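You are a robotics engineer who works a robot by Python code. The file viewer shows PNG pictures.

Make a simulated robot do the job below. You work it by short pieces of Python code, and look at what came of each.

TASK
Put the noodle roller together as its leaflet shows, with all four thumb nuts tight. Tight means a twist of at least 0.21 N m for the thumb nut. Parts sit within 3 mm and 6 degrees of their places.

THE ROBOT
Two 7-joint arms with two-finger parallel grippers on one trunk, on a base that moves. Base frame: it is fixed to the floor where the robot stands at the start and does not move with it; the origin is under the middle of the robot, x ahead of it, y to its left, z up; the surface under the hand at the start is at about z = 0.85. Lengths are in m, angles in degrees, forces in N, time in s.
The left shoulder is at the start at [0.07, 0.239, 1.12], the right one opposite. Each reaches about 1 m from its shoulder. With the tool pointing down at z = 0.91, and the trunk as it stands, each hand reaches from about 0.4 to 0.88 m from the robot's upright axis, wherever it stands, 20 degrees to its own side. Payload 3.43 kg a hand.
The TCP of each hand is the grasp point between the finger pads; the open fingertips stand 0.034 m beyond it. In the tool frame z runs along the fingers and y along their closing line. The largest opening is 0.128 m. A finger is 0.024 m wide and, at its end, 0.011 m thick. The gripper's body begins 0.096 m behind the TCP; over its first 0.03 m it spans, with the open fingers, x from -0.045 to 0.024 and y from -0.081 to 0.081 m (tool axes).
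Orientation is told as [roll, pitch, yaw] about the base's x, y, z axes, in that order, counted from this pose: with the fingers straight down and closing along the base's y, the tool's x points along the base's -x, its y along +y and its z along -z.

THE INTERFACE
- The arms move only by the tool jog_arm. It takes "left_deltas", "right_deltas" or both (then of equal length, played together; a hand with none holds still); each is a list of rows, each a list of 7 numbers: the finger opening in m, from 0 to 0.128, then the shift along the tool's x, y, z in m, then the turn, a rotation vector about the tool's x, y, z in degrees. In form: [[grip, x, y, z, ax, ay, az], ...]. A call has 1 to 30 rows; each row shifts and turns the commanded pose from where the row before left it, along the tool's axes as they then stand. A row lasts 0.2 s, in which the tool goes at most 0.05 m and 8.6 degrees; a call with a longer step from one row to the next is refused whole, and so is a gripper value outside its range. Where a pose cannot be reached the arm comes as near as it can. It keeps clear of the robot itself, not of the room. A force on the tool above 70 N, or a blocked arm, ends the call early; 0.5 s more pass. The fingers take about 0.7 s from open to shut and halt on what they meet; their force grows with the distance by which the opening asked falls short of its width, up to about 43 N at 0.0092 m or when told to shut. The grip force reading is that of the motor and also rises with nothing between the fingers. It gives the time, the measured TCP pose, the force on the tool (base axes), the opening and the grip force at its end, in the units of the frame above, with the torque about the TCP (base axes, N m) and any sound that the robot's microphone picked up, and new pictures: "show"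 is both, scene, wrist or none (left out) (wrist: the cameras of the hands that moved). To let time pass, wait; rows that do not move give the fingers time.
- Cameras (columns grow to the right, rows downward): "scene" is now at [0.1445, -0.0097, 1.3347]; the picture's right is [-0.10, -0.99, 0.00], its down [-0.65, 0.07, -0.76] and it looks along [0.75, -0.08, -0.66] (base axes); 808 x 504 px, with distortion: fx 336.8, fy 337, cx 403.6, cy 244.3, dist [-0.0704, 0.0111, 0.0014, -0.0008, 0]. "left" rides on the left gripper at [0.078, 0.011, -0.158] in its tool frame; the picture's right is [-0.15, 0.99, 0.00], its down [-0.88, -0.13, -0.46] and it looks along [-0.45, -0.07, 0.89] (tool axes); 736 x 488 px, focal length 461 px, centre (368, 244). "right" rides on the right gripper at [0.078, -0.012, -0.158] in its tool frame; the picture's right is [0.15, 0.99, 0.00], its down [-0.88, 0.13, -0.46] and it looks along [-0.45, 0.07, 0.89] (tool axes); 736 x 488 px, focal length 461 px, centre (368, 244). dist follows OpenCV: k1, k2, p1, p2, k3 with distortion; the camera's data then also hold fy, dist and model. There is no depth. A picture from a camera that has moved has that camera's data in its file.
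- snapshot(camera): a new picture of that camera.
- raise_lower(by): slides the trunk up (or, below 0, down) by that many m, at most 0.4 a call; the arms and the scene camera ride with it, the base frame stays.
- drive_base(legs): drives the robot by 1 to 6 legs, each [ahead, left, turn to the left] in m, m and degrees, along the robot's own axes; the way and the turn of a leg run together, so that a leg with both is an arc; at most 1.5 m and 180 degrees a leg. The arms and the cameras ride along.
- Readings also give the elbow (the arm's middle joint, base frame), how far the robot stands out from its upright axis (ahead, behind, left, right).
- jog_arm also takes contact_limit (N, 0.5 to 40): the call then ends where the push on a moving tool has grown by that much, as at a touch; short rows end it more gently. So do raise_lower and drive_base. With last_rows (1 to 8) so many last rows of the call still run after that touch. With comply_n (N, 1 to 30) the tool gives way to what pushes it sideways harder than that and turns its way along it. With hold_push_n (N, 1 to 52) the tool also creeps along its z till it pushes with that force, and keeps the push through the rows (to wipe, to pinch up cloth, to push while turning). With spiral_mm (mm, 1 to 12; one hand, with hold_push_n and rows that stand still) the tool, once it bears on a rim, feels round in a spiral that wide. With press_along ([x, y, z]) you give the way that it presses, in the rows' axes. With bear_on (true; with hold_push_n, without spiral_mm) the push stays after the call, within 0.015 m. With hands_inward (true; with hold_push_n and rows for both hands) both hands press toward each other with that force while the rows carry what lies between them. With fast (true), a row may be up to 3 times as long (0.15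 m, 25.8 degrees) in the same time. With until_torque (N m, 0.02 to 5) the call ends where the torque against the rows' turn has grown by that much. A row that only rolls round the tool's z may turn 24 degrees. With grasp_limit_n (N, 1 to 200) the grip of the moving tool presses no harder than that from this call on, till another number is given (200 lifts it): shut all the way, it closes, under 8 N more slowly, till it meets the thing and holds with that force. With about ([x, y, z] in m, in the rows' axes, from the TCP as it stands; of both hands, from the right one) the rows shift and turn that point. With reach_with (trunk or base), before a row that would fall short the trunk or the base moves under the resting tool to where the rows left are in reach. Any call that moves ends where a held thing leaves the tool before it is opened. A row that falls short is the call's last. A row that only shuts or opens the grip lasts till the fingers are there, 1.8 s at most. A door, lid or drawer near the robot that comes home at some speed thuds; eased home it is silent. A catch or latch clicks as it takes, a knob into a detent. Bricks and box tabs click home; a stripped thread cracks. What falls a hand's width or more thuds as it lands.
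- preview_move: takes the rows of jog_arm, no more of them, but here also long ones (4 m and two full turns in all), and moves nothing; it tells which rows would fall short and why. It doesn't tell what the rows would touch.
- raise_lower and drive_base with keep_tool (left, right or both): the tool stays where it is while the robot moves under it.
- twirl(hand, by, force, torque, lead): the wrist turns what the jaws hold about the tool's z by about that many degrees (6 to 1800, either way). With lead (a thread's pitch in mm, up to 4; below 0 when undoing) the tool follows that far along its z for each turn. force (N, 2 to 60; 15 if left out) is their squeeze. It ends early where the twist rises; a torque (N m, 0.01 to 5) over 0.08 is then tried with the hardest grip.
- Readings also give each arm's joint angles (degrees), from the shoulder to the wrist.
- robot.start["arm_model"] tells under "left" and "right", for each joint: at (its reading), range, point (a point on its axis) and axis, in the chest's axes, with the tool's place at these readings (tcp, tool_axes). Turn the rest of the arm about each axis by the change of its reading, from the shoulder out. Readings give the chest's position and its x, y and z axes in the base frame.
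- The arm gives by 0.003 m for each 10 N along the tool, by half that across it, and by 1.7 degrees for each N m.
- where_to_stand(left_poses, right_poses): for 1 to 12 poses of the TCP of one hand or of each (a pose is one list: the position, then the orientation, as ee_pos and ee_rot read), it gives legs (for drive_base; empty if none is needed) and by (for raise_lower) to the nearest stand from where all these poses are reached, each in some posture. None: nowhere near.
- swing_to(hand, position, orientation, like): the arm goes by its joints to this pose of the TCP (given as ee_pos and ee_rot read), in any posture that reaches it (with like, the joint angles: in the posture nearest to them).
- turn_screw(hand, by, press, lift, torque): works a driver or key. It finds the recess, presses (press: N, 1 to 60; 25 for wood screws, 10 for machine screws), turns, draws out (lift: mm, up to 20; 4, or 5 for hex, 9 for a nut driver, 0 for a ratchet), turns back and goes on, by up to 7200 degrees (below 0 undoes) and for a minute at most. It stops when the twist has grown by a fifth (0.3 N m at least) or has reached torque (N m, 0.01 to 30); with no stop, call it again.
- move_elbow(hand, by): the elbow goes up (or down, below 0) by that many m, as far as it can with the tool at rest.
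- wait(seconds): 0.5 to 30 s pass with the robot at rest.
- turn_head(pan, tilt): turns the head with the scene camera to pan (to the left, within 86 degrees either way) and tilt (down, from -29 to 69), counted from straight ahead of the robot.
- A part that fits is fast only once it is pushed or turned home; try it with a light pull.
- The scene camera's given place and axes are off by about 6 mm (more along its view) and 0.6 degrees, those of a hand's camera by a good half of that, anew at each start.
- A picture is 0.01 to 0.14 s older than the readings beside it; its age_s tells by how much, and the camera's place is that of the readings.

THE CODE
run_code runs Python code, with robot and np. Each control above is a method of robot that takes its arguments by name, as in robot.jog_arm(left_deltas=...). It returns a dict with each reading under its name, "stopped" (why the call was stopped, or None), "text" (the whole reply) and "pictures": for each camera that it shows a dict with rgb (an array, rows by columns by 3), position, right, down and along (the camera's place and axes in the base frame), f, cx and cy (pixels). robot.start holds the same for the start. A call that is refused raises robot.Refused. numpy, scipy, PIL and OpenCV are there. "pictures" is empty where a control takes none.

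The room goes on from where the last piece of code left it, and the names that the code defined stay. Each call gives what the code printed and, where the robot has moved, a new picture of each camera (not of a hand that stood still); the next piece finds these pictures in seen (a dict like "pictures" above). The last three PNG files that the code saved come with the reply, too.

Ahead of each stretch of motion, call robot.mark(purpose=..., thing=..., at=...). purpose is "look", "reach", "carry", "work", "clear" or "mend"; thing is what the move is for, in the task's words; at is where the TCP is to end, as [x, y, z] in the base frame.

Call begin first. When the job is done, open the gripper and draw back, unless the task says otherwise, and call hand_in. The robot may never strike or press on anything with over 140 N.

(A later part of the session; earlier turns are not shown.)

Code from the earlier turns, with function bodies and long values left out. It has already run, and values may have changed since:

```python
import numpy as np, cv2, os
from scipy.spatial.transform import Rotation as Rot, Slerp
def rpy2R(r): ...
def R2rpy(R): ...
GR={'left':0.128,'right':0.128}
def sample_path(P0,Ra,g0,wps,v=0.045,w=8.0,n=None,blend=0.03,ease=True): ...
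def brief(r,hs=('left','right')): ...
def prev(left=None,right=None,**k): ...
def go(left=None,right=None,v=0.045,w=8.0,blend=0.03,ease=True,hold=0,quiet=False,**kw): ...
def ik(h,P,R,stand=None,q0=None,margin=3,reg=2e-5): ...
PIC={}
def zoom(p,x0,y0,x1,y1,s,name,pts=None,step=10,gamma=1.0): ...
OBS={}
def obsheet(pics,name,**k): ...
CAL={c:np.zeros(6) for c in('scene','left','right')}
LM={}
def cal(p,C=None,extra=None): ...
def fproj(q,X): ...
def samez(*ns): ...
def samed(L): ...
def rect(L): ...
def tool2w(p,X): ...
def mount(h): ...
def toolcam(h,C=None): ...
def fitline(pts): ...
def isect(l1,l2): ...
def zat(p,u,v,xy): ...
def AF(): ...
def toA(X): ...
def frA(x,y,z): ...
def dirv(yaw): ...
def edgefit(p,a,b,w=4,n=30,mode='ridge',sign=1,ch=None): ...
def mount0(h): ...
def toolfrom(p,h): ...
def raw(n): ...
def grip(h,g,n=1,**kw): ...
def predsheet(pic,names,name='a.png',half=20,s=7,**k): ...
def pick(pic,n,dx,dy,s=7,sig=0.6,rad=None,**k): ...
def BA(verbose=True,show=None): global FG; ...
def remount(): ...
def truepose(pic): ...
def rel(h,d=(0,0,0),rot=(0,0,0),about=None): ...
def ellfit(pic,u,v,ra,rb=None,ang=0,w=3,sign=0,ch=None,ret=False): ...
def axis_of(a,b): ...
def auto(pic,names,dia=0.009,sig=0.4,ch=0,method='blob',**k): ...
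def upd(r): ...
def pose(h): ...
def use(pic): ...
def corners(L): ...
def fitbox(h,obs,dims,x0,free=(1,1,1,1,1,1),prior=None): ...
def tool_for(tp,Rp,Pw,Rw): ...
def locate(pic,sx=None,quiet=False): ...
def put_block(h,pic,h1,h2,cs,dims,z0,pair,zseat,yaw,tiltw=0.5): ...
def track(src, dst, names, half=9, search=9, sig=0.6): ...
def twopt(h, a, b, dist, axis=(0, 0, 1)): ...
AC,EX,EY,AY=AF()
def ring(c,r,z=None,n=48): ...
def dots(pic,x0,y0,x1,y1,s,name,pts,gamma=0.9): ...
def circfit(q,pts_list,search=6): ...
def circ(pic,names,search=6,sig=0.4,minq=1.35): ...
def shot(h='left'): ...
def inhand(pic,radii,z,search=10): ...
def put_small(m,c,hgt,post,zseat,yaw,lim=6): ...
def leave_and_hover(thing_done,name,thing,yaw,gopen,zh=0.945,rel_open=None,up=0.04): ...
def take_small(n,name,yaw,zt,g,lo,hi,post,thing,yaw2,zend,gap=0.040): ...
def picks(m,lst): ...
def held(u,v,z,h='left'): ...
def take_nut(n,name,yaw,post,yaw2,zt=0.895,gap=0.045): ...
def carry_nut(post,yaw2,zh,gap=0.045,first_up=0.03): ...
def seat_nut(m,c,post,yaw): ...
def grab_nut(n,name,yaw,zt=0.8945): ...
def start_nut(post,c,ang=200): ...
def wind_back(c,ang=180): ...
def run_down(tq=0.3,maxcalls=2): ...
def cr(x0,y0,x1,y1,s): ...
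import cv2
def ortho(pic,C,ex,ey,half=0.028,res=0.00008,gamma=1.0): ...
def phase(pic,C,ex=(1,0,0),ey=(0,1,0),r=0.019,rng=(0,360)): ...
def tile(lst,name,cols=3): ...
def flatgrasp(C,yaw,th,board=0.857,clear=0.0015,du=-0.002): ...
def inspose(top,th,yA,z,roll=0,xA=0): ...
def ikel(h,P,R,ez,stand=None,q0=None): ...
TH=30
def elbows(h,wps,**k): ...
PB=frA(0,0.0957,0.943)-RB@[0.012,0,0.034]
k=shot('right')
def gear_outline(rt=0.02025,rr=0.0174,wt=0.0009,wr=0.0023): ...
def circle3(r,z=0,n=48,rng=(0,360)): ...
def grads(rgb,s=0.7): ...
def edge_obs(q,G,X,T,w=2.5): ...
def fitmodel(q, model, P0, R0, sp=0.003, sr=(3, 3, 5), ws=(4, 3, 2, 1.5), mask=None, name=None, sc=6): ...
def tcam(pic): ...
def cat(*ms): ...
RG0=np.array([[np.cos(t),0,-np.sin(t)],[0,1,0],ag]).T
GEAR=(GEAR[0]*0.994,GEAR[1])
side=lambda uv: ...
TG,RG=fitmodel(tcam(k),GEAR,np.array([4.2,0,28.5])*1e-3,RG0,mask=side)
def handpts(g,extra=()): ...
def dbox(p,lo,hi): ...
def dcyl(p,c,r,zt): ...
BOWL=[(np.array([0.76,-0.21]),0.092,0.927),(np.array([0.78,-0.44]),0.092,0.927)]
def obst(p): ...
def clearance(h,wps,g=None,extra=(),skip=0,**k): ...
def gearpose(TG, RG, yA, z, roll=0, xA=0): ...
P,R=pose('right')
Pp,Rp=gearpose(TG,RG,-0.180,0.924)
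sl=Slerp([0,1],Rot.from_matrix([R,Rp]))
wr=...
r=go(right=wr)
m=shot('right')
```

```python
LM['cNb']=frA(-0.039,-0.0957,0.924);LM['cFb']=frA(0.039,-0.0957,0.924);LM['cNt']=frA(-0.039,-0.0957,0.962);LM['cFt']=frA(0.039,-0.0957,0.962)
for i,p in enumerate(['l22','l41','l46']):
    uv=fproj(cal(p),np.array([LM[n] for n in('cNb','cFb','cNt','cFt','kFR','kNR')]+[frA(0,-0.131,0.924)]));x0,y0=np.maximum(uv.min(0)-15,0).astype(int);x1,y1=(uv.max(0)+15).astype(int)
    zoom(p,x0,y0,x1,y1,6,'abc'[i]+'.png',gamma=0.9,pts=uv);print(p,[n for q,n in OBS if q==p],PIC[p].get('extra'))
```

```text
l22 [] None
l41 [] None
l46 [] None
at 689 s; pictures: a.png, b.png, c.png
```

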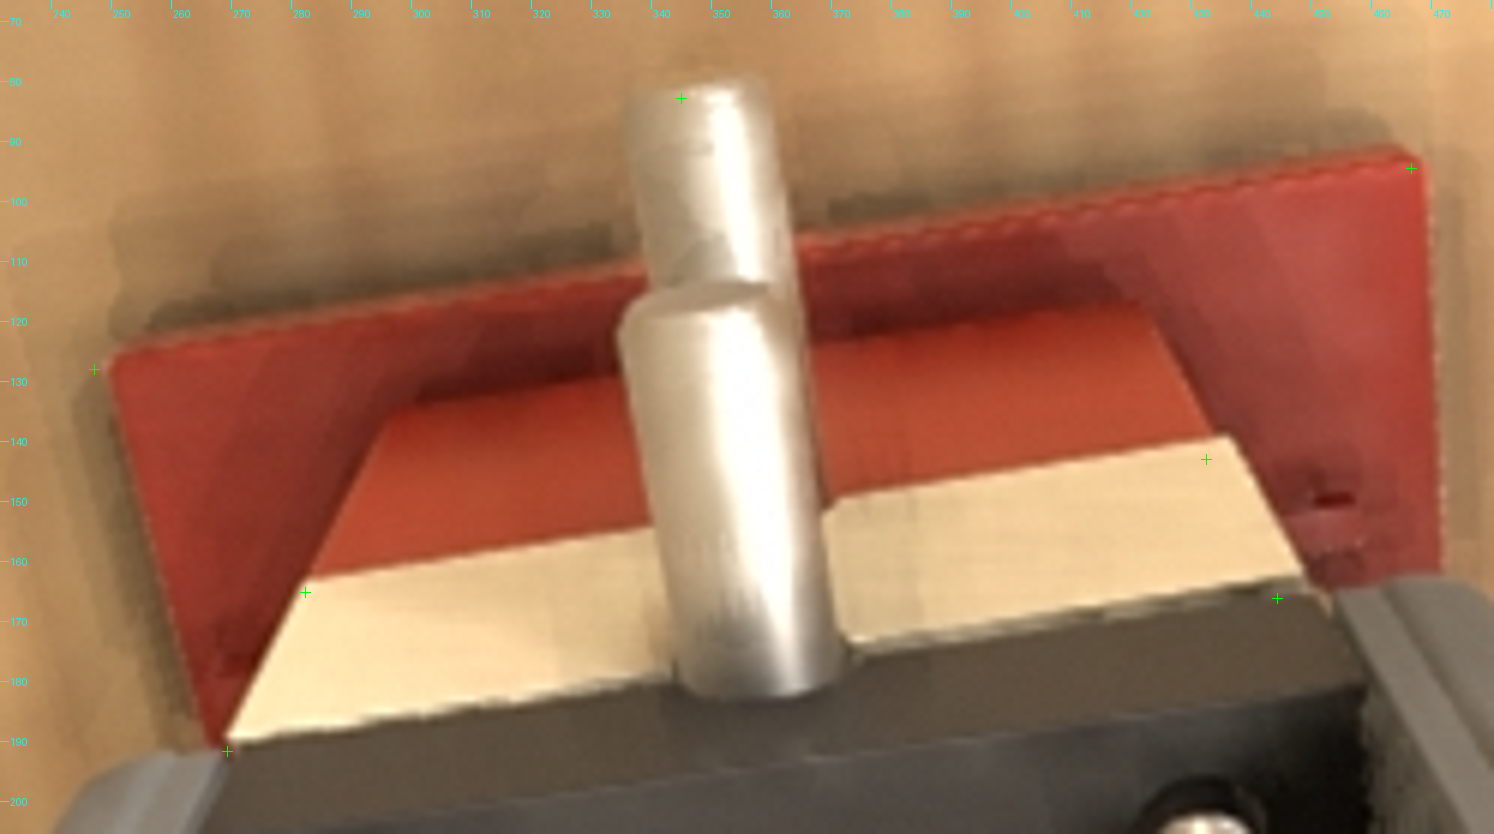

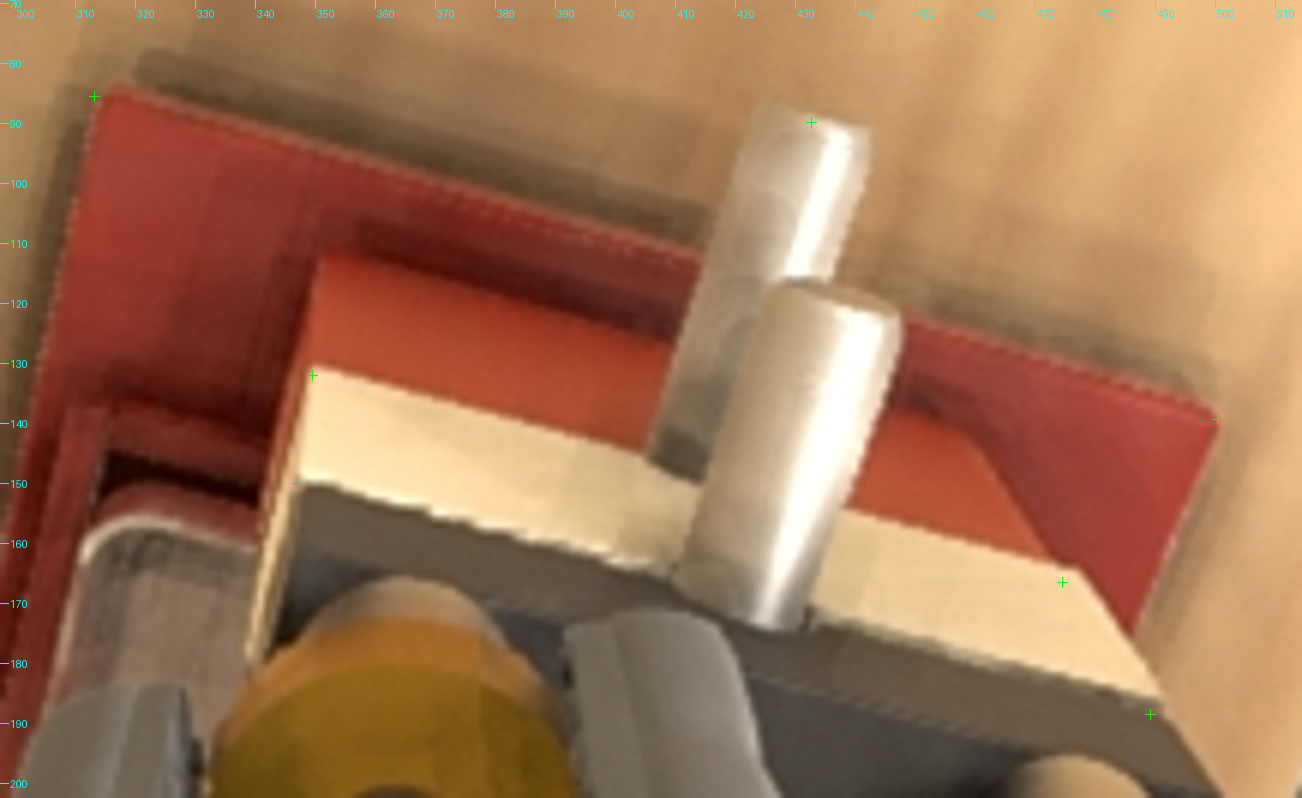

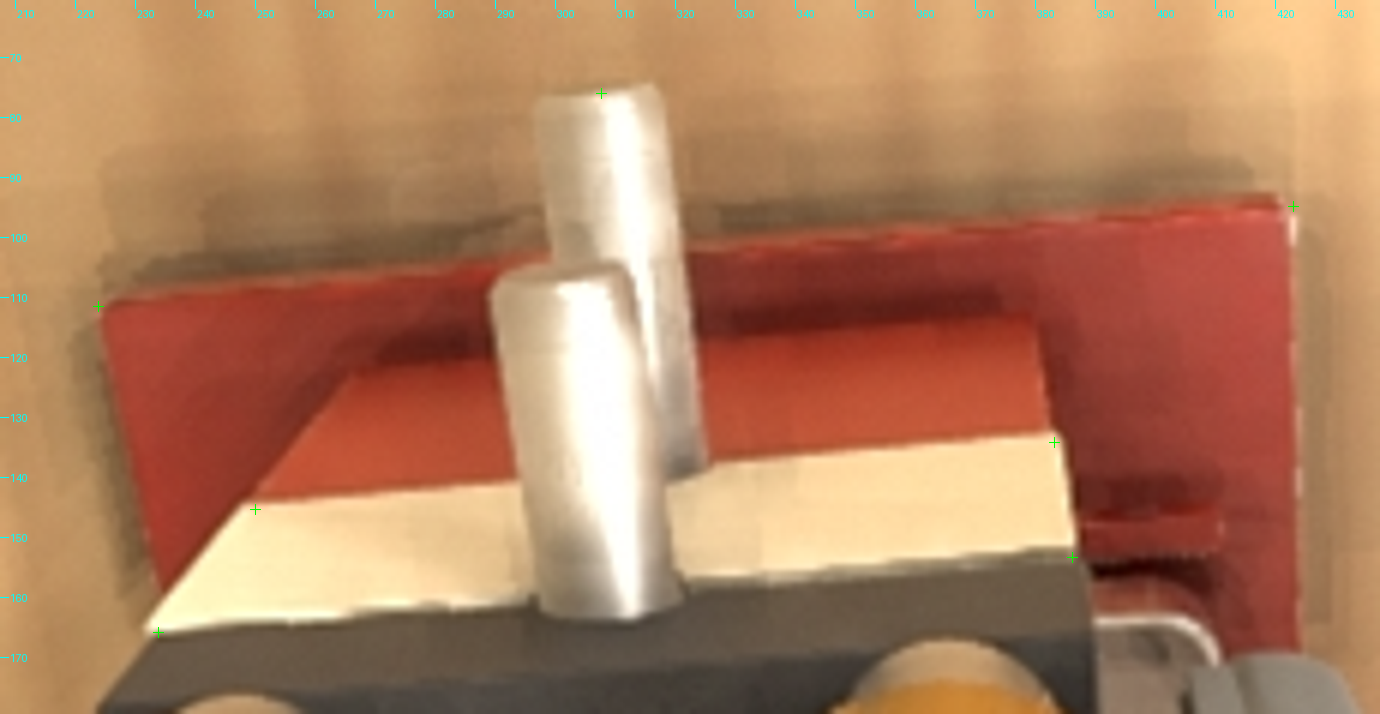

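```python
LM['tL']=frA(0,-0.131,0.924);LM['tU']=frA(0,-0.123,0.9617)
D={'l22':dict(cFb=(282.0,163.5),cNb=(436.3,138.8),cFt=(269.0,190.0),kFR=(249.5,126.5),kNR=(468.8,92.8),tU=(348.2,116.0),tL=(347.3,80.7)),
'l41':dict(cFb=(349.3,130.5),cNb=(477.8,164.7),cNt=(491.3,185.8),kFR=(314.2,84.8),kNR=(500.5,138.7),tL=(433.3,88.7),tU=(437.2,118.8)),
'l46':dict(cFb=(247.7,144.7),cNb=(384.2,132.2),cFt=(231.2,165.8),cNt=(387.0,151.2),kFR=(224.3,111.3),kNR=(422.5,94.3),tL=(307.0,75.5),tU=(301.0,105.8)),
'r71':dict(cNb=(297.5,61.2),cFb=(447.5,84.3),cFt=(469.2,17.0),kNR=(247.7,150.3),kFR=(465.4,180.1),tL=(369.8,120.0),tU=(382.1,38.6))}
for p,d in D.items():
    for n_,uv in d.items(): OBS[(p,n_)]=(np.array(uv,float),0.8 if n_[0]=='k' else 0.5)
import time;t0=time.time();CAL0={c:v.copy() for c,v in CAL.items()};LM0={c:v.copy() for c,v in LM.items()}
import io,contextlib
buf=io.StringIO()
with contextlib.redirect_stdout(buf): BA(show=['cNb','cFb','cNt','cFt','tL','tU','kFR','kNR','FR','NR'])
print('\n'.join(l[:260] for l in buf.getvalue().splitlines() if not l.startswith('extras')));print(time.time()-t0)
for n_ in['cNb','cFb','cNt','cFt','tL','tU','kFR','kNR','FR','NR','FL','NL']: print(n_,(toA(LM[n_])*1e3).round(1))
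print({c:((CAL[c]-CAL0[c])[:3]*1e3).round(2) for c in CAL},(PIC[m]['extra'][:3]*1e3).round(1),np.degrees(PIC[m]['extra'][3:]).round(2))
```

```text
scene mm [-1.7 -6.4  2.8] deg [-0.    0.35  0.85] sd [1.  1.3 0.8] [0.15 0.13 0.13]
left mm [ 0.8 -1.4  4.4] deg [-0.24  0.38  0.12] sd [0.2 0.3 0.6] [0.06 0.05 0.05]
right mm [2.4 0.6 0.9] deg [0.3  0.17 0.34] sd [0.4 0.4 0.6] [0.1  0.09 0.07]
FG [0.0117 0.0004 0.0337] tipres 0.9
FR [ 0.4861 -0.3572  1.0073] [0.2 0.2 0.6] {'s1': 1.7, 's0': 1.1, 'r0': 0.6, 'r1': 0.6, 'l5': 1.0, 'l8': 0.6, 'l10': 0.1, 'l14': 0.0, 'r9': 0.2, 'l21': 0.3, 'l27': 0.1, 'l29': 0.2, 'l33': 0.1, 'l40': 0.3, 'l45': 0.2}
NR [ 0.4305 -0.3632  1.0074] [0.2 0.2 0.6] {'s1': 0.3, 's0': 0.2, 'r0': 0.6, 'l5': 0.5, 'l6': 0.1, 'l7': 0.4, 'l8': 0.3, 'l10': 0.6, 'r9': 0.2, 'l21': 0.2, 'l27': 0.4, 'l29': 0.3, 'l33': 0.1, 'l40': 0.4, 'l45': 0.3}
cFb [ 0.4992 -0.3661  0.9248] [0.3 0.4 0.9] {'l22': 0.3, 'l41': 0.3, 'l46': 0.2, 'r71': 0.1}
cFt [ 0.4992 -0.3658  0.9625] [0.3 0.5 0.8] {'l22': 0.2, 'l46': 0.1, 'r71': 0.3}
cNb [ 0.4201 -0.3758  0.9255] [0.3 0.4 0.9] {'l22': 0.2, 'l41': 0.1, 'l46': 0.1, 'r71': 0.1}
cNt [ 0.42   -0.375   0.9607] [0.4 0.5 1.5] {'l41': 0.2, 'l46': 0.2}
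kFR [ 0.5293 -0.3713  0.8616] [0.3 0.3 0.7] {'r0': 0.1, 'r1': 0.1, 's1': 0.3, 'l10': 0.4, 'r4': 0.3, 'r5': 0.2, 'r8': 0.2, 'r9': 0.5, 'l21': 0.5, 'l27': 1.1, 'l40': 0.2, 'l45': 0.5, 'l22': 0.2, 'l41': 0.2, 'l46': 0.7, 'r71': 0.6}
kNR [ 0.3914 -0.3863  0.8616] [0.3 0.3 0.7] {'s1': 1.0, 's0': 0.8, 'l10': 0.6, 'r4': 0.0, 'r5': 0.3, 'r9': 0.5, 'l21': 0.4, 'l29': 0.5, 'l40': 0.2, 'l45': 0.4, 'l22': 0.3, 'l41': 0.7, 'l46': 0.5, 'r71': 0.1}
tL [ 0.4635 -0.4052  0.9239] [0.3 0.4 0.8] {'l22': 0.4, 'l41': 0.1, 'l46': 0.0, 'r71': 0.4}
tU [ 0.4624 -0.3966  0.9619] [0.3 0.4 0.7] {'l22': 0.4, 'l41': 0.1, 'l46': 0.3, 'r71': 0.0}
cost 95.27124054386817 306
27.7088360786438
cNb [-39.8 -97.2 925.5]
cFb [ 39.9 -96.2 924.8]
cNt [-39.8 -96.5 960.7]
cFt [ 39.8 -95.9 962.5]
tL [   0.1 -131.2  923.9]
tU [  -0.  -122.5  961.9]
kFR [  69.2 -104.7  861.6]
kNR [ -69.5 -104.6  861.6]
FR [  27.7  -85.9 1007.3]
NR [ -28.1  -85.9 1007.4]
FL [  27.8   85.9 1007.4]
NL [ -28.1   85.9 1007.5]
{'scene': array([-0.09, -0.4 , -0.56]), 'left': array([ 0.09,  0.04, -0.11]), 'right': array([-0.17,  0.1 , -0.43])} [-0.3  0.3 -0.1] [-0.2  -0.13  0.05]
at 689 s; pictures: none, as the robot has not moved
```

```python
def partA(pic,T,Rg):
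    P,R=truepose(pic);c=toA(P+R@T);a=R@Rg[:,2];a=np.array([a@EX,a@EY,a[2]]);x=R@Rg[:,0]
    print('outer face centre (A)',(c*1e3).round(1),'axis off (deg) x,z',np.degrees(a[[0,2]]).round(2),'roll',round(np.degrees(np.arctan2(x@EX,x[2])),1));return c,a
res=[fitmodel(tcam(p),GEAR,TG,RG,mask=side) for p in('r70',m)]
TG=np.mean([x[0] for x in res],0);RG=res[1][1]
partA(m,TG,RG)
robot.mark(purpose='reach',thing='noodle roller frame (to back it)',at=list(PB))
r=go(left=[rel('left',-EY*0.018)],v=0.003,contact_limit=4,ease=False)
kl=shot('left')
```

```text
fit [ 4.4  -0.23 27.21] dR [ 0.02  0.01 -0.02] med 0.09 n 147 / 210 sd [0.28 0.05 0.72] [0.28 0.24 0.16]
fit [ 4.2  -0.21 27.99] dR [-0.03  0.08  0.03] med 0.1 n 144 / 210 sd [0.29 0.05 0.74] [0.26 0.22 0.15]
outer face centre (A) [   1.8 -180.1  922.5] axis off (deg) x,z [ 0.04 -0.29] roll -0.0
t 690.7 stopped: stopped in row 6 (left hand): the force on the tool changed by as much as was asked; the commanded pose now lies on the row's line, as far along as the tool got
  left [0.4343, -0.1491, 0.9641] [0.2, 35.8, 96.2] F [0.0, 1.1, -0.7] T [0.04, 0.02, -0.01] open 0.0428 gf 0.0 q [68.7, 22.7, -75.5, 139.2, -109.3, 74.1, 17.0]
   left joints allow a turn about the tool's z of : [260.0, -170.0]
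   stopped in row 6 (left hand) : the force on the tool changed by as much as was asked; the commanded pose now lies on the row's line, as far along as the tool got
at 691 s; pictures: scene, left
```

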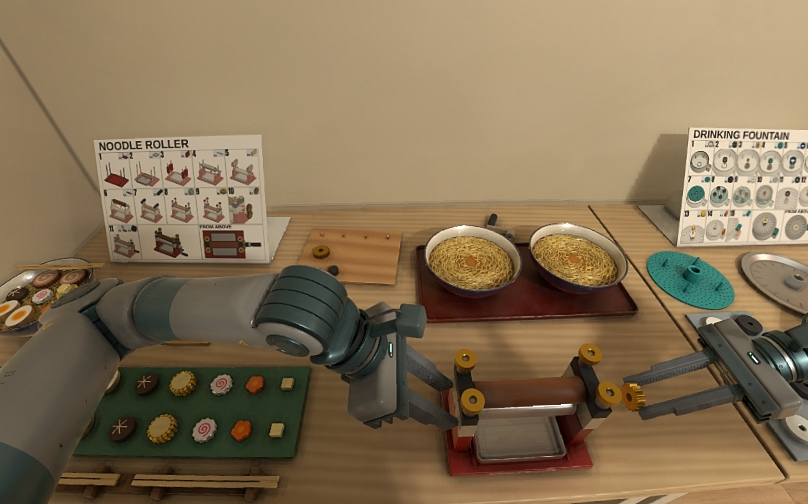

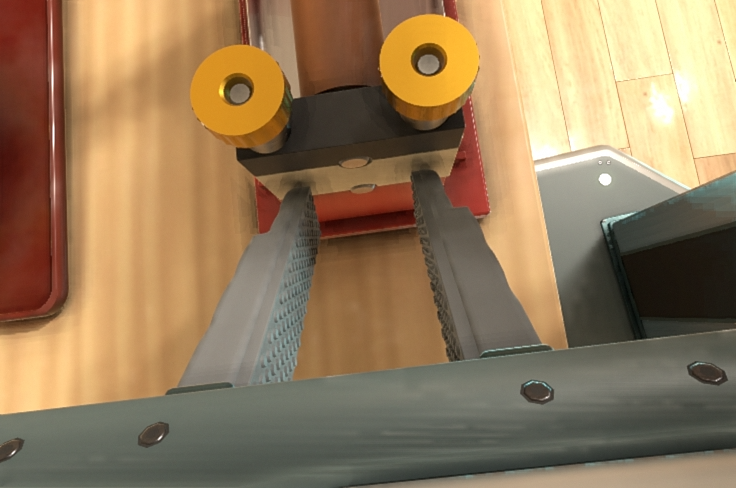

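```python
ZL,ZU=0.9239,0.9619
use(m)
robot.mark(purpose='carry',thing='gear',at=list(gearpose(TG,RG,-0.110,ZL)[0]))
Pa,Ra=gearpose(TG,RG,-0.160,ZL);Pb,Rb=gearpose(TG,RG,-0.148,ZL)
r=go(right=[(Pa,Ra),(Pb,Rb)],v=0.01)
m2=shot('right');print(m2)
def trackv(src,dst,names,half=8,search=7,sig=0.5):
    # follow points on the frame's right face from one picture to another
    a=cv2.cvtColor(PIC[src]['rgb'],cv2.COLOR_RGB2LAB).astype(np.float32);b=cv2.cvtColor(PIC[dst]['rgb'],cv2.COLOR_RGB2LAB).astype(np.float32);qa,qb=cal(src),cal(dst);out={}
    for n in names:
        if (src,n) not in OBS: continue
        X=LM[n];P3=np.array([X,X+EX*.005,X+(EY*.005 if n[0]=='k' else np.array([0,0,.005]))]);ua=fproj(qa,P3);ub=fproj(qb,P3);ua=ua-ua[0]+OBS[(src,n)][0]
        A_=np.linalg.solve((ub[1:]-ub[0]),(ua[1:]-ua[0]));s=4
        g=np.arange(-half*s,half*s+1)/s;GX,GY=np.meshgrid(g,g);U=np.stack([GX,GY],-1)@A_+ua[0]
        T=cv2.remap(a,U[...,0].astype(np.float32),U[...,1].astype(np.float32),cv2.INTER_CUBIC)
        g=np.arange(-(half+search)*s,(half+search)*s+1)/s;GX,GY=np.meshgrid(g,g)
        I=cv2.remap(b,(GX+ub[0,0]).astype(np.float32),(GY+ub[0,1]).astype(np.float32),cv2.INTER_CUBIC)
        m_=cv2.matchTemplate(I,T,cv2.TM_CCOEFF_NORMED);_,sc_,_,(x,y)=cv2.minMaxLoc(m_);d=np.array([x,y])/s-search
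        out[n]=(d.round(1).tolist(),round(sc_,2))
        if sc_>0.85: OBS[(dst,n)]=(ub[0]+d,sig)
    return out
print(trackv(m,m2,['cNb','cFb','cFt','kNR','kFR','tU']));locate(m2)
fitmodel(tcam(m2),GEAR,TG,RG,mask=side);partA(m2,TG,RG)
zoom(m2,240,20,490,250,5,'a.png',gamma=0.8,pts=fproj(cal(m2),np.array([LM[n] for n in['cNb','cFb','cFt','cNt','kNR','kFR','tU','tL']])))
```

```text
seen pose [ 0.4734 -0.4795  0.9326] [  0.61  59.77 -83.4 ]
t 692.3 stopped: None
  right [0.4687, -0.4464, 0.9341] [0.7, 60.4, -83.3] F [0.4, -0.4, -0.6] T [-0.03, 0.0, 0.01] open 0.0355 gf 42.6 q [78.1, 102.6, -106.0, 123.2, -33.8, 53.9, -100.4]
   right joints allow a turn about the tool's z of : [360.0, -80.0]
r73
{'cNb': ([2.2, -3.0], 0.98), 'cFb': ([1.5, -3.5], 0.98), 'cFt': ([1.0, -3.5], 0.97), 'kNR': ([3.2, -2.8], 0.97), 'kFR': ([1.8, -5.5], 0.92), 'tU': ([2.2, -4.0], 0.45)}
r73 extra [-0.2  0.4 -1.4] [-0.37 -0.24  0.23] {'cNb': 0.2, 'cFb': 0.2, 'cFt': 0.4, 'kNR': 0.5, 'kFR': 1.5}
fit [ 4.64 -0.26 26.82] dR [-0.01  0.16  0.  ] med 0.1 n 143 / 210 sd [0.32 0.06 0.81] [0.26 0.24 0.15]
outer face centre (A) [   0.8 -148.2  923.6] axis off (deg) x,z [0.15 0.01] roll 0.0
at 692 s; pictures: scene, right, a.png
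```

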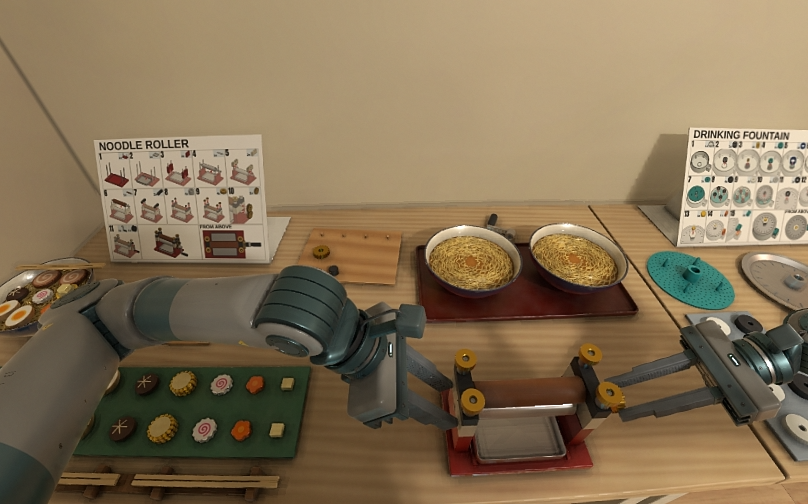

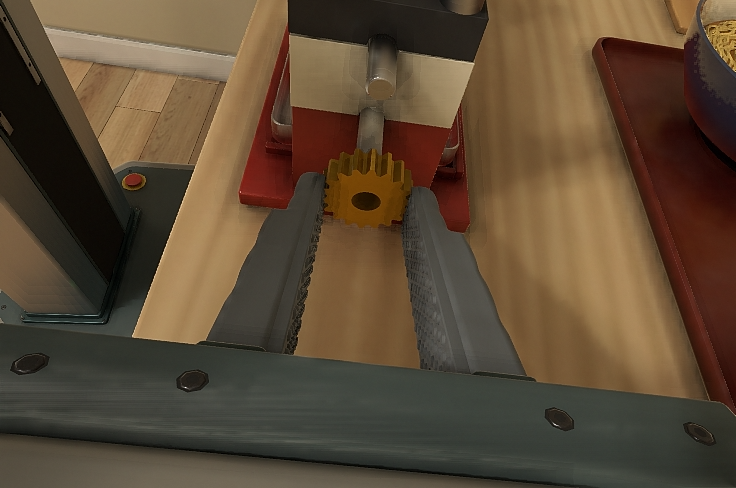

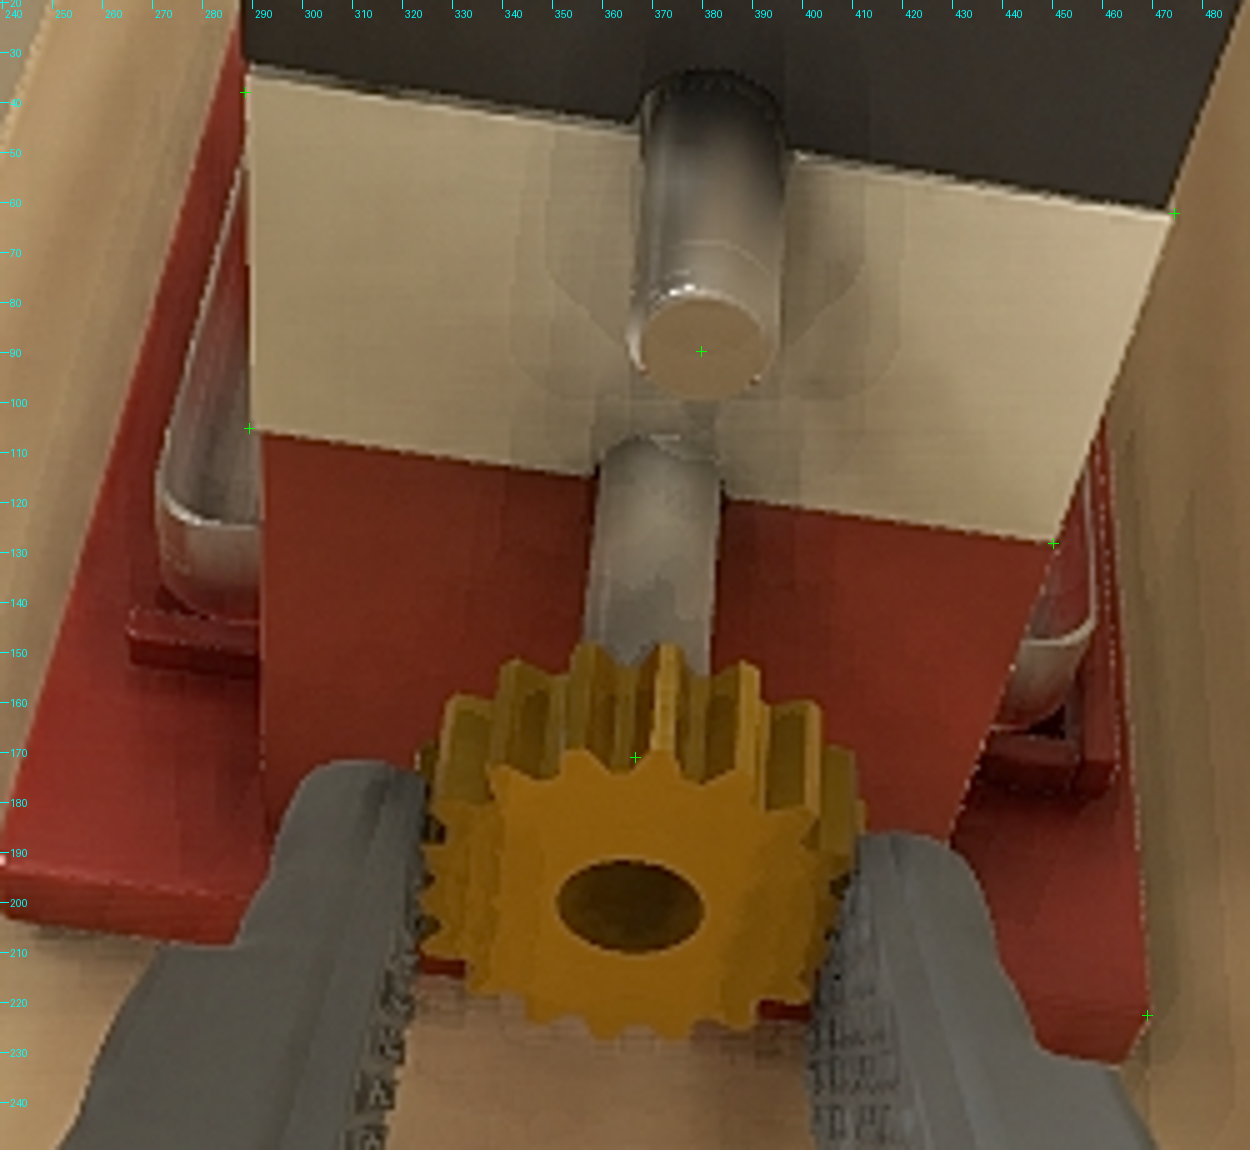

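```python
use(m2)
robot.mark(purpose='work',thing='gear',at=list(gearpose(TG,RG,-0.110,ZL)[0]))
wr=[gearpose(TG,RG,-0.1445,ZL,xA=-0.0001),gearpose(TG,RG,-0.104,ZL,xA=-0.0001)]
r=go(right=wr,v=0.004,contact_limit=8,ease=False,blend=0.001);brief(r,['left'])
m3=shot('right');print(m3)
print(trackv(m2,m3,['cNb','cFb','cFt','kNR']));locate(m3)
T_,R_=fitmodel(tcam(m3),GEAR,TG,RG,mask=side);partA(m3,TG,R_)
zoom(m3,240,40,490,270,5,'a.png',gamma=0.8,pts=fproj(cal(m3),np.array([LM[n] for n in['cNb','cFb','cFt','cNt','kNR','kFR','tU','tL']])))
```

```text
seen pose [ 0.469  -0.4479  0.9337] [  0.47  60.07 -83.64]
t 695.4 stopped: stopped in row 12 (right hand): the force on the tool changed by as much as was asked; the commanded pose now lies on the row's line, as far along as the tool got
  right [0.4633, -0.4073, 0.9356] [0.8, 60.5, -83.2] F [2.8, -0.6, 0.0] T [0.01, -0.03, -0.04] open 0.0355 gf 42.8 q [76.5, 100.3, -105.1, 128.5, -36.1, 47.1, -96.3]
   right joints allow a turn about the tool's z of : [280.0, -80.0]
   stopped in row 12 (right hand) : the force on the tool changed by as much as was asked; the commanded pose now lies on the row's line, as far along as the tool got
t 695.4 stopped: stopped in row 12 (right hand): the force on the tool changed by as much as was asked; the commanded pose now lies on the row's line, as far along as the tool got
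  left [0.4344, -0.1489, 0.964] [0.2, 35.9, 96.4] F [0.2, -1.1, 0.0] T [-0.02, -0.02, 0.01] open 0.0428 gf 0.1 q [68.6, 22.7, -75.5, 139.3, -109.3, 74.0, 17.0]
   right joints allow a turn about the tool's z of : [280.0, -80.0]
   stopped in row 12 (right hand) : the force on the tool changed by as much as was asked; the commanded pose now lies on the row's line, as far along as the tool got
r74
{'cNb': ([3.8, -6.2], 0.87), 'cFb': ([3.5, -6.0], 0.78), 'cFt': ([3.5, -6.5], 0.97), 'kNR': ([4.5, -4.8], 0.96)}
r74 extra [-0.3  1.3 -0.3] [-0.35 -0.37  0.07] {'cNb': 0.7, 'cFt': 0.3, 'kNR': 0.6}
fit [ 5.93 -0.4  23.78] dR [0.19 0.78 0.14] med 0.22 n 120 / 210 sd [0.44 0.08 1.13] [0.33 0.34 0.24]
outer face centre (A) [   0.  -108.9  924.2] axis off (deg) x,z [-0.28  0.93] roll 0.2
at 695 s; pictures: scene, right, a.png
```

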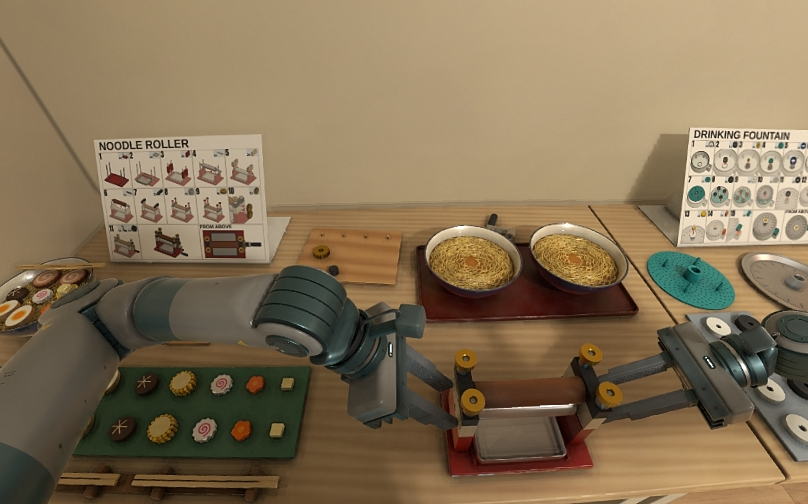

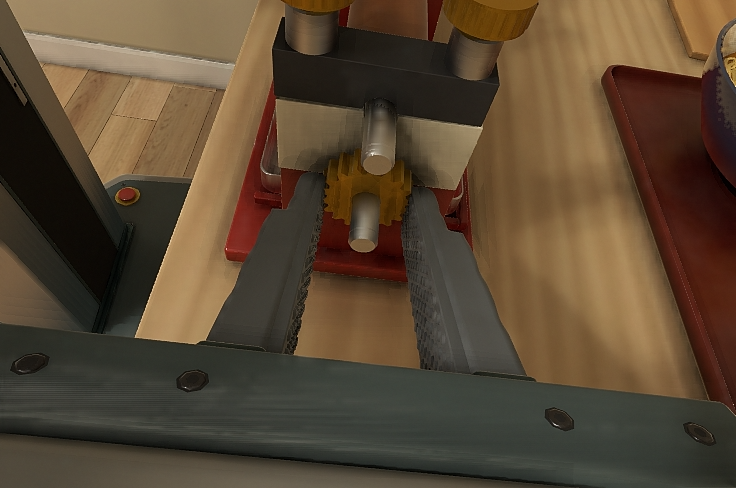

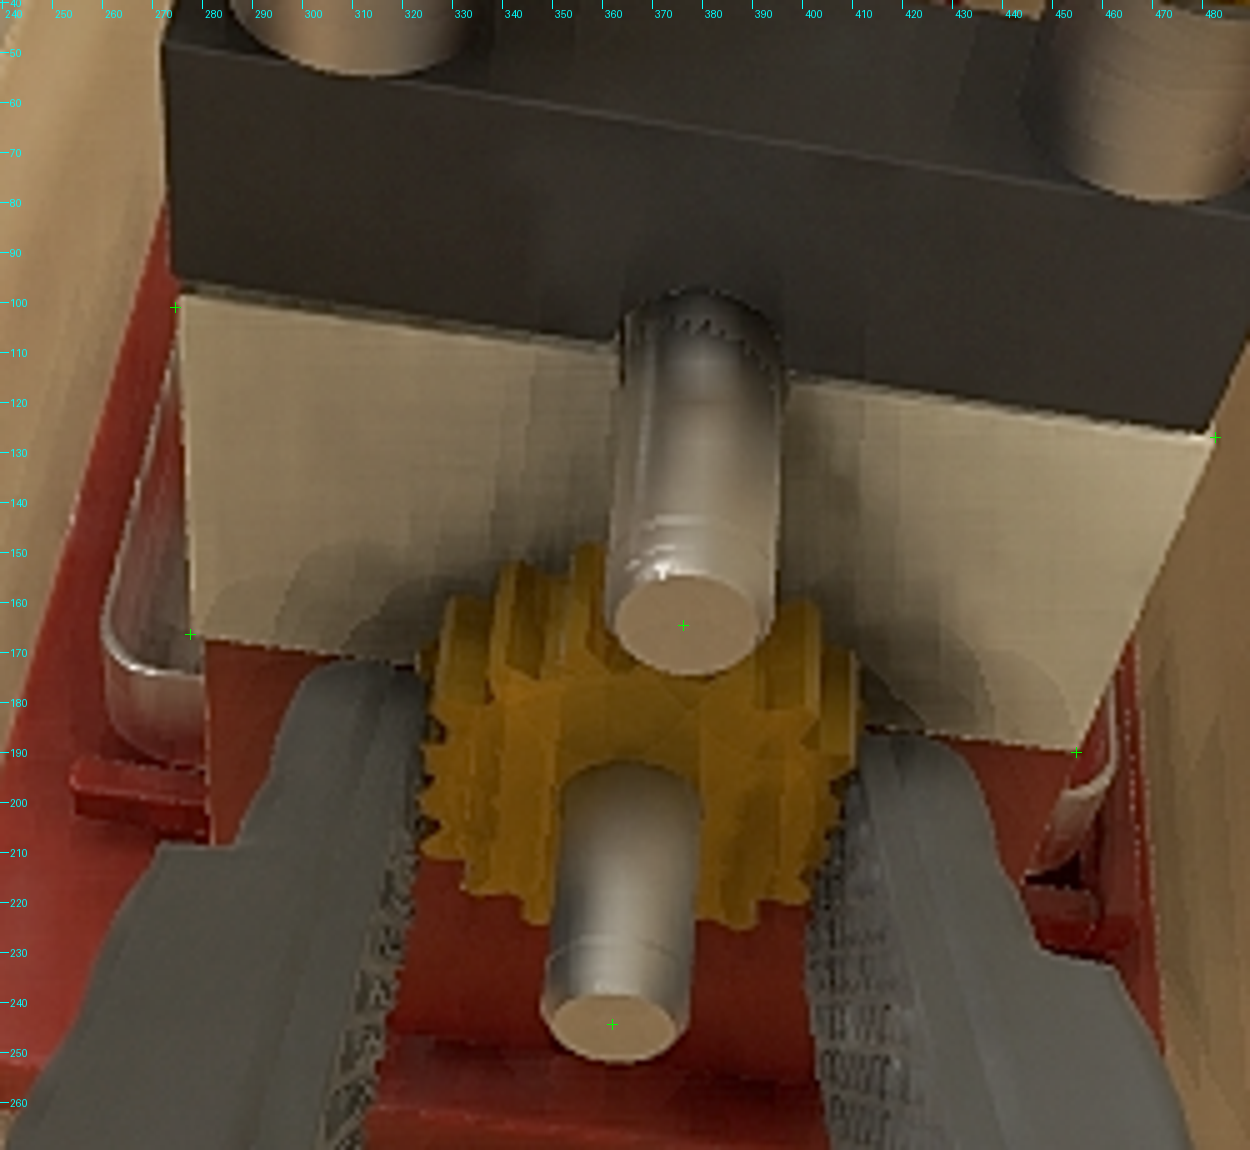

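```python
print([l for l in r['text'].splitlines() if 'sound' in l.lower() or 'hear' in l.lower()])
ax=[float(v) for v in RG[:,2]]
g=GR['right']
r=upd(robot.jog_arm(right_deltas=[[g,0,0,0,0,0,0]]*4,hold_push_n=14,press_along=ax));brief(r)
print([l for l in r['text'].splitlines() if 'sound' in l.lower() or 'hear' in l.lower()])
m4=shot('right');zoom(m4,240,40,490,270,4,'a.png',gamma=0.8)
d=-RG[:,2]*0.001
r=upd(robot.jog_arm(right_deltas=[[g,*d,0,0,0]]*5,contact_limit=6));brief(r)
m5=shot('right');zoom(m5,240,40,490,270,4,'b.png',gamma=0.8)
```

```text
[]
t 696.4 stopped: None
  left [0.4342, -0.1492, 0.9639] [0.2, 35.8, 96.4] F [-0.6, 1.3, -1.1] T [0.05, -0.01, -0.01] open 0.0428 gf 0.2 q [68.6, 22.9, -75.5, 139.4, -109.2, 74.0, 16.9]
  right [0.4634, -0.4072, 0.9356] [0.8, 60.5, -82.9] F [3.0, -13.8, 1.2] T [-0.06, 0.01, 0.14] open 0.0355 gf 42.2 q [76.3, 100.1, -104.9, 128.7, -36.5, 47.0, -95.8]
   left_mean force : [-0.38, 2.4, 0.21]
   right_mean force : [3.6, -9.21, 2.6]
   right joints allow a turn about the tool's z of : [280.0, -80.0]
[]
t 697.8 stopped: None
  left [0.4344, -0.1488, 0.9639] [0.2, 35.9, 96.4] F [-0.5, 0.4, -0.6] T [-0.02, 0.04, 0.0] open 0.0428 gf 0.2 q [68.6, 22.8, -75.5, 139.3, -109.3, 74.0, 16.9]
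  right [0.4634, -0.4072, 0.9357] [0.9, 60.3, -83.1] F [1.9, -1.3, 0.3] T [-0.07, -0.01, -0.03] open 0.0355 gf 42.6 q [76.1, 100.3, -104.7, 128.6, -36.4, 47.1, -96.1]
   right joints allow a turn about the tool's z of : [280.0, -80.0]
at 698 s; pictures: scene, a.png, b.png
```

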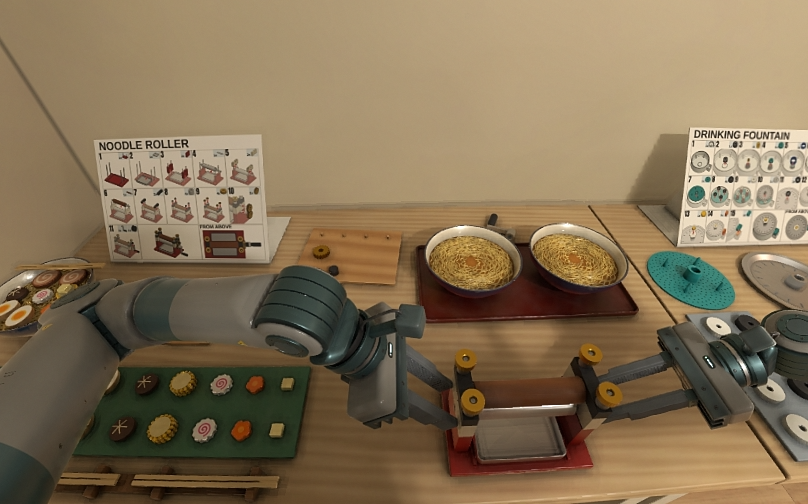

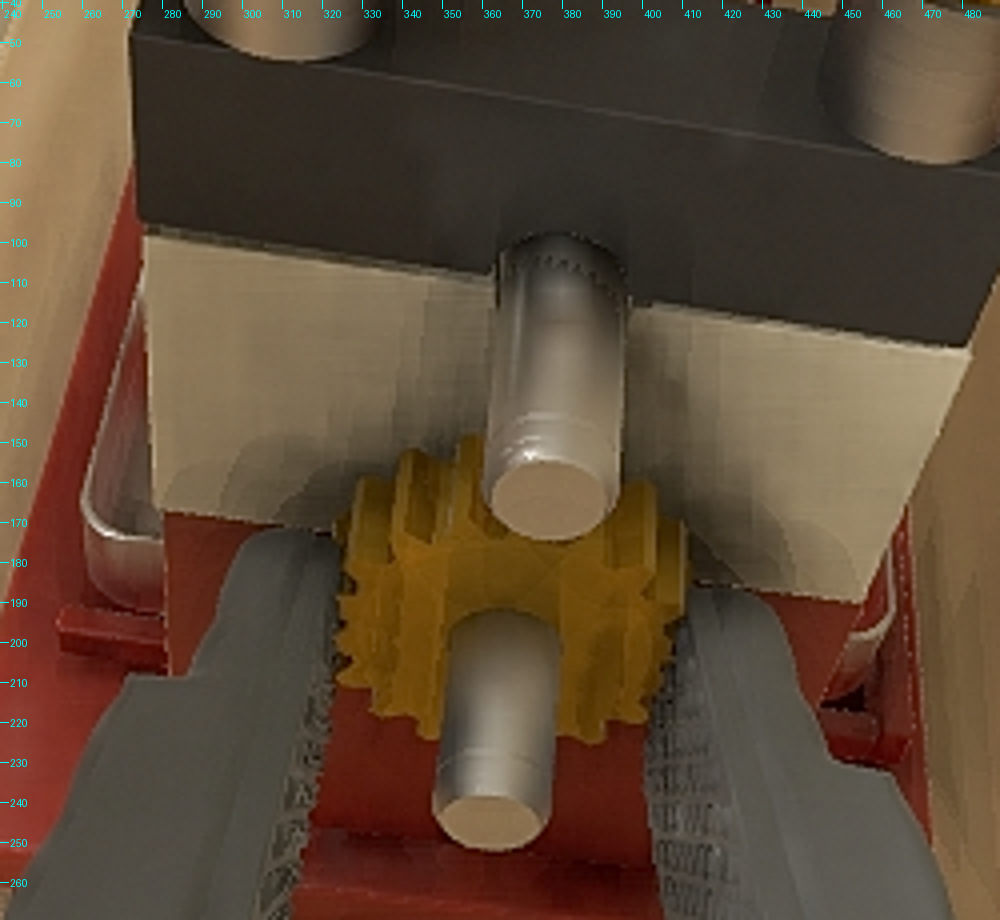

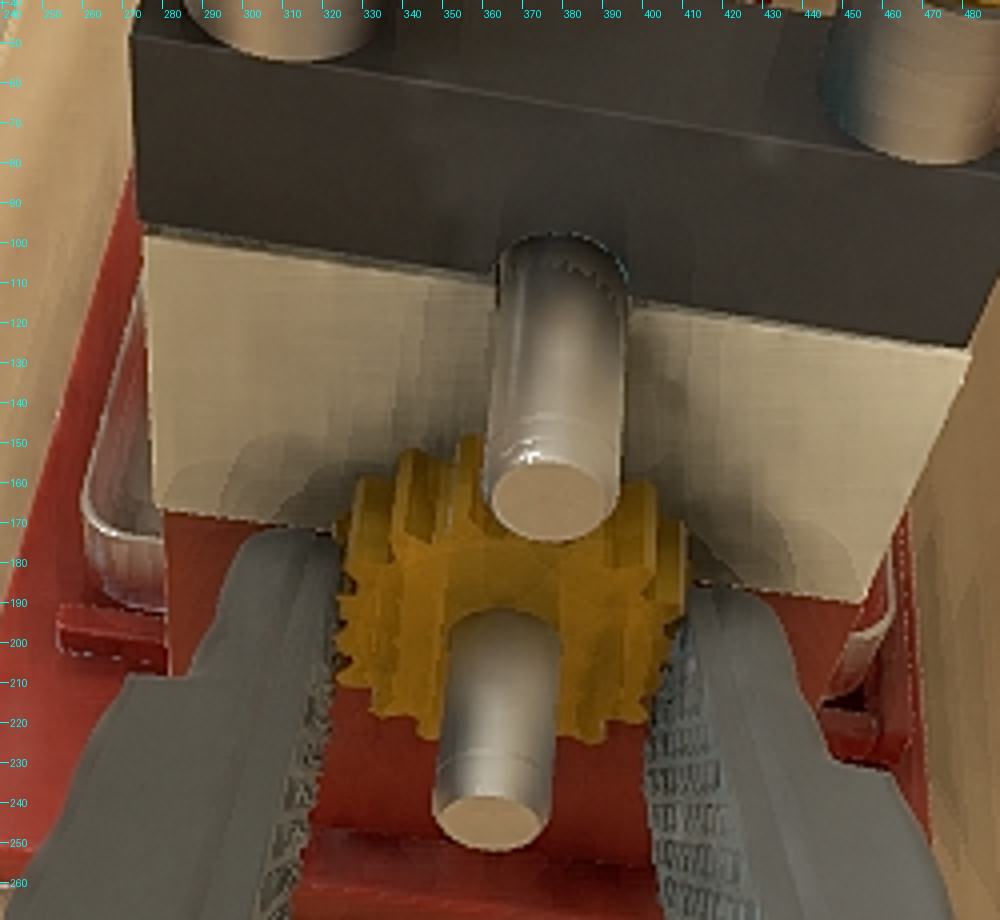

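```python
r=upd(robot.jog_arm(right_deltas=[[g,*d,0,0,0]]*4,contact_limit=6));brief(r)
m6=shot('right');zoom(m6,240,40,490,270,4,'b.png',gamma=0.8)
```

```text
t 698.9 stopped: None
  left [0.4344, -0.1488, 0.964] [0.2, 35.9, 96.4] F [-0.3, -0.1, -1.0] T [0.0, 0.0, 0.0] open 0.0428 gf 0.0 q [68.6, 22.7, -75.5, 139.3, -109.4, 74.0, 17.0]
  right [0.4636, -0.4099, 0.9357] [0.9, 60.4, -83.2] F [4.1, 1.2, 2.4] T [0.09, -0.04, -0.07] open 0.0355 gf 42.7 q [76.1, 100.5, -104.9, 128.1, -35.7, 47.5, -97.0]
   right joints allow a turn about the tool's z of : [280.0, -80.0]
at 699 s; pictures: scene, b.png
```

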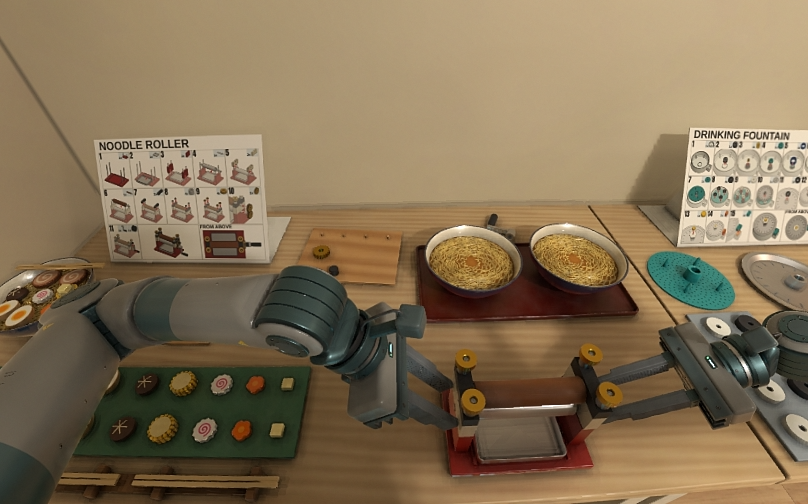

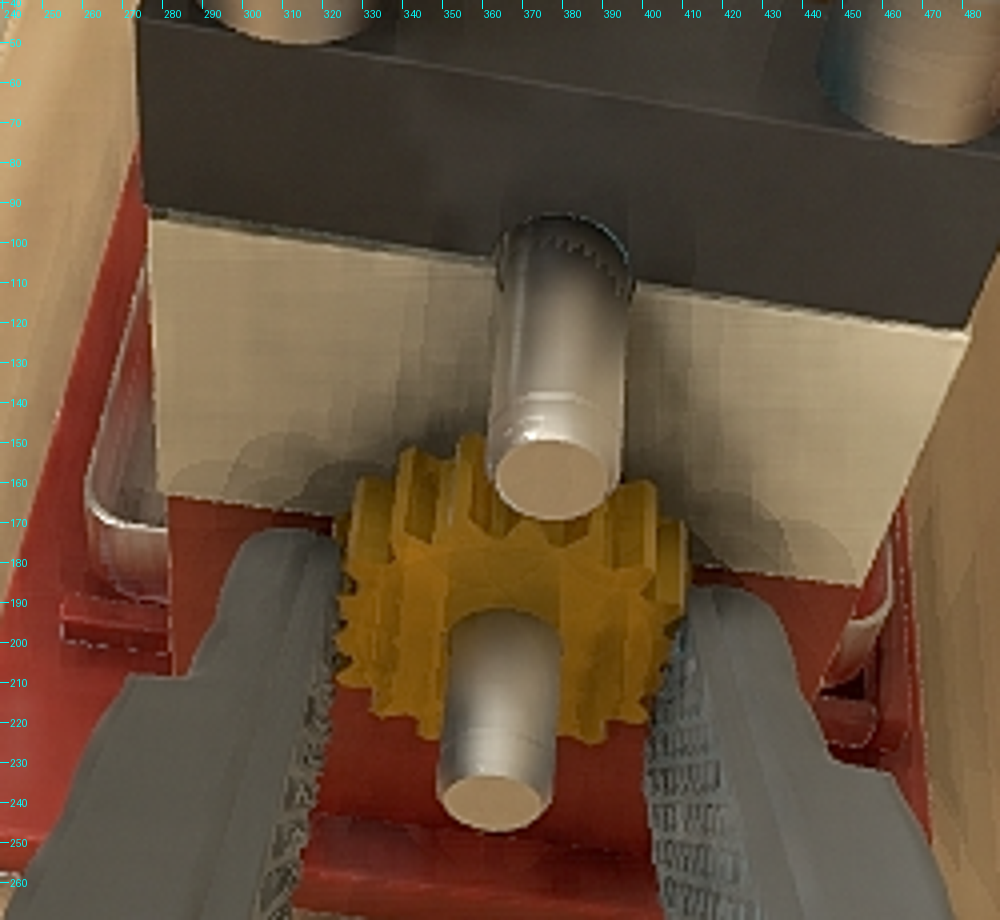

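```python
d=RG[:,2]*0.001
r=upd(robot.jog_arm(right_deltas=[[g,*d,0,0,0]]*3+[[0.052,0,0,0,0,0,0]]));GR['right']=0.052;brief(r,['right'])
m7=shot('right');zoom(m7,240,40,490,270,4,'b.png',gamma=0.8)
Pg,Rg,top,ag=flatgrasp(LM['g1'],31.5,TH,clear=0.0015);Ph=Pg-Rg[:,2]*0.06
P,R=pose('right')
wr=[(P-R[:,2]*0.06,R),(np.array([0.60,-0.42,1.05]),[0,30,-60]),(np.array([0.72,-0.09,1.05]),[0,-10,5]),(Ph,Rg,0.054)]
clearance('right',wr,skip=2);prev(right=wr+[(Pg,Rg)])
```

```text
t 700.7 stopped: None
  right [0.4613, -0.4092, 0.9338] [0.8, 60.2, -83.3] F [0.4, 0.2, 0.3] T [0.01, 0.04, -0.02] open 0.0517 gf 0.1 q [75.9, 100.6, -104.7, 128.6, -36.5, 47.2, -96.2]
   right joints allow a turn about the tool's z of : [280.0, -80.0]
right rows 22 ik err 0 end q [  89.    4.  -97.   76. -114.   66. -121.] elbow [ 0.61 -0.28  1.19] max step [4. 7. 6. 5. 6. 7. 8.]
   {'table': (0.06, 21, 4), 'wall': (0.212, 21, 1), 'bowlL': (0.076, 16, 5), 'bowlR': (0.11, 6, 3), 'frame': (0.047, 4, 4), 'shafts': (0.018, 2, 4), 'other': (0.14, 2, 62), 'tub': (0.179, 2, 69)}
every row is in reach
at 701 s; pictures: scene, right, b.png
```

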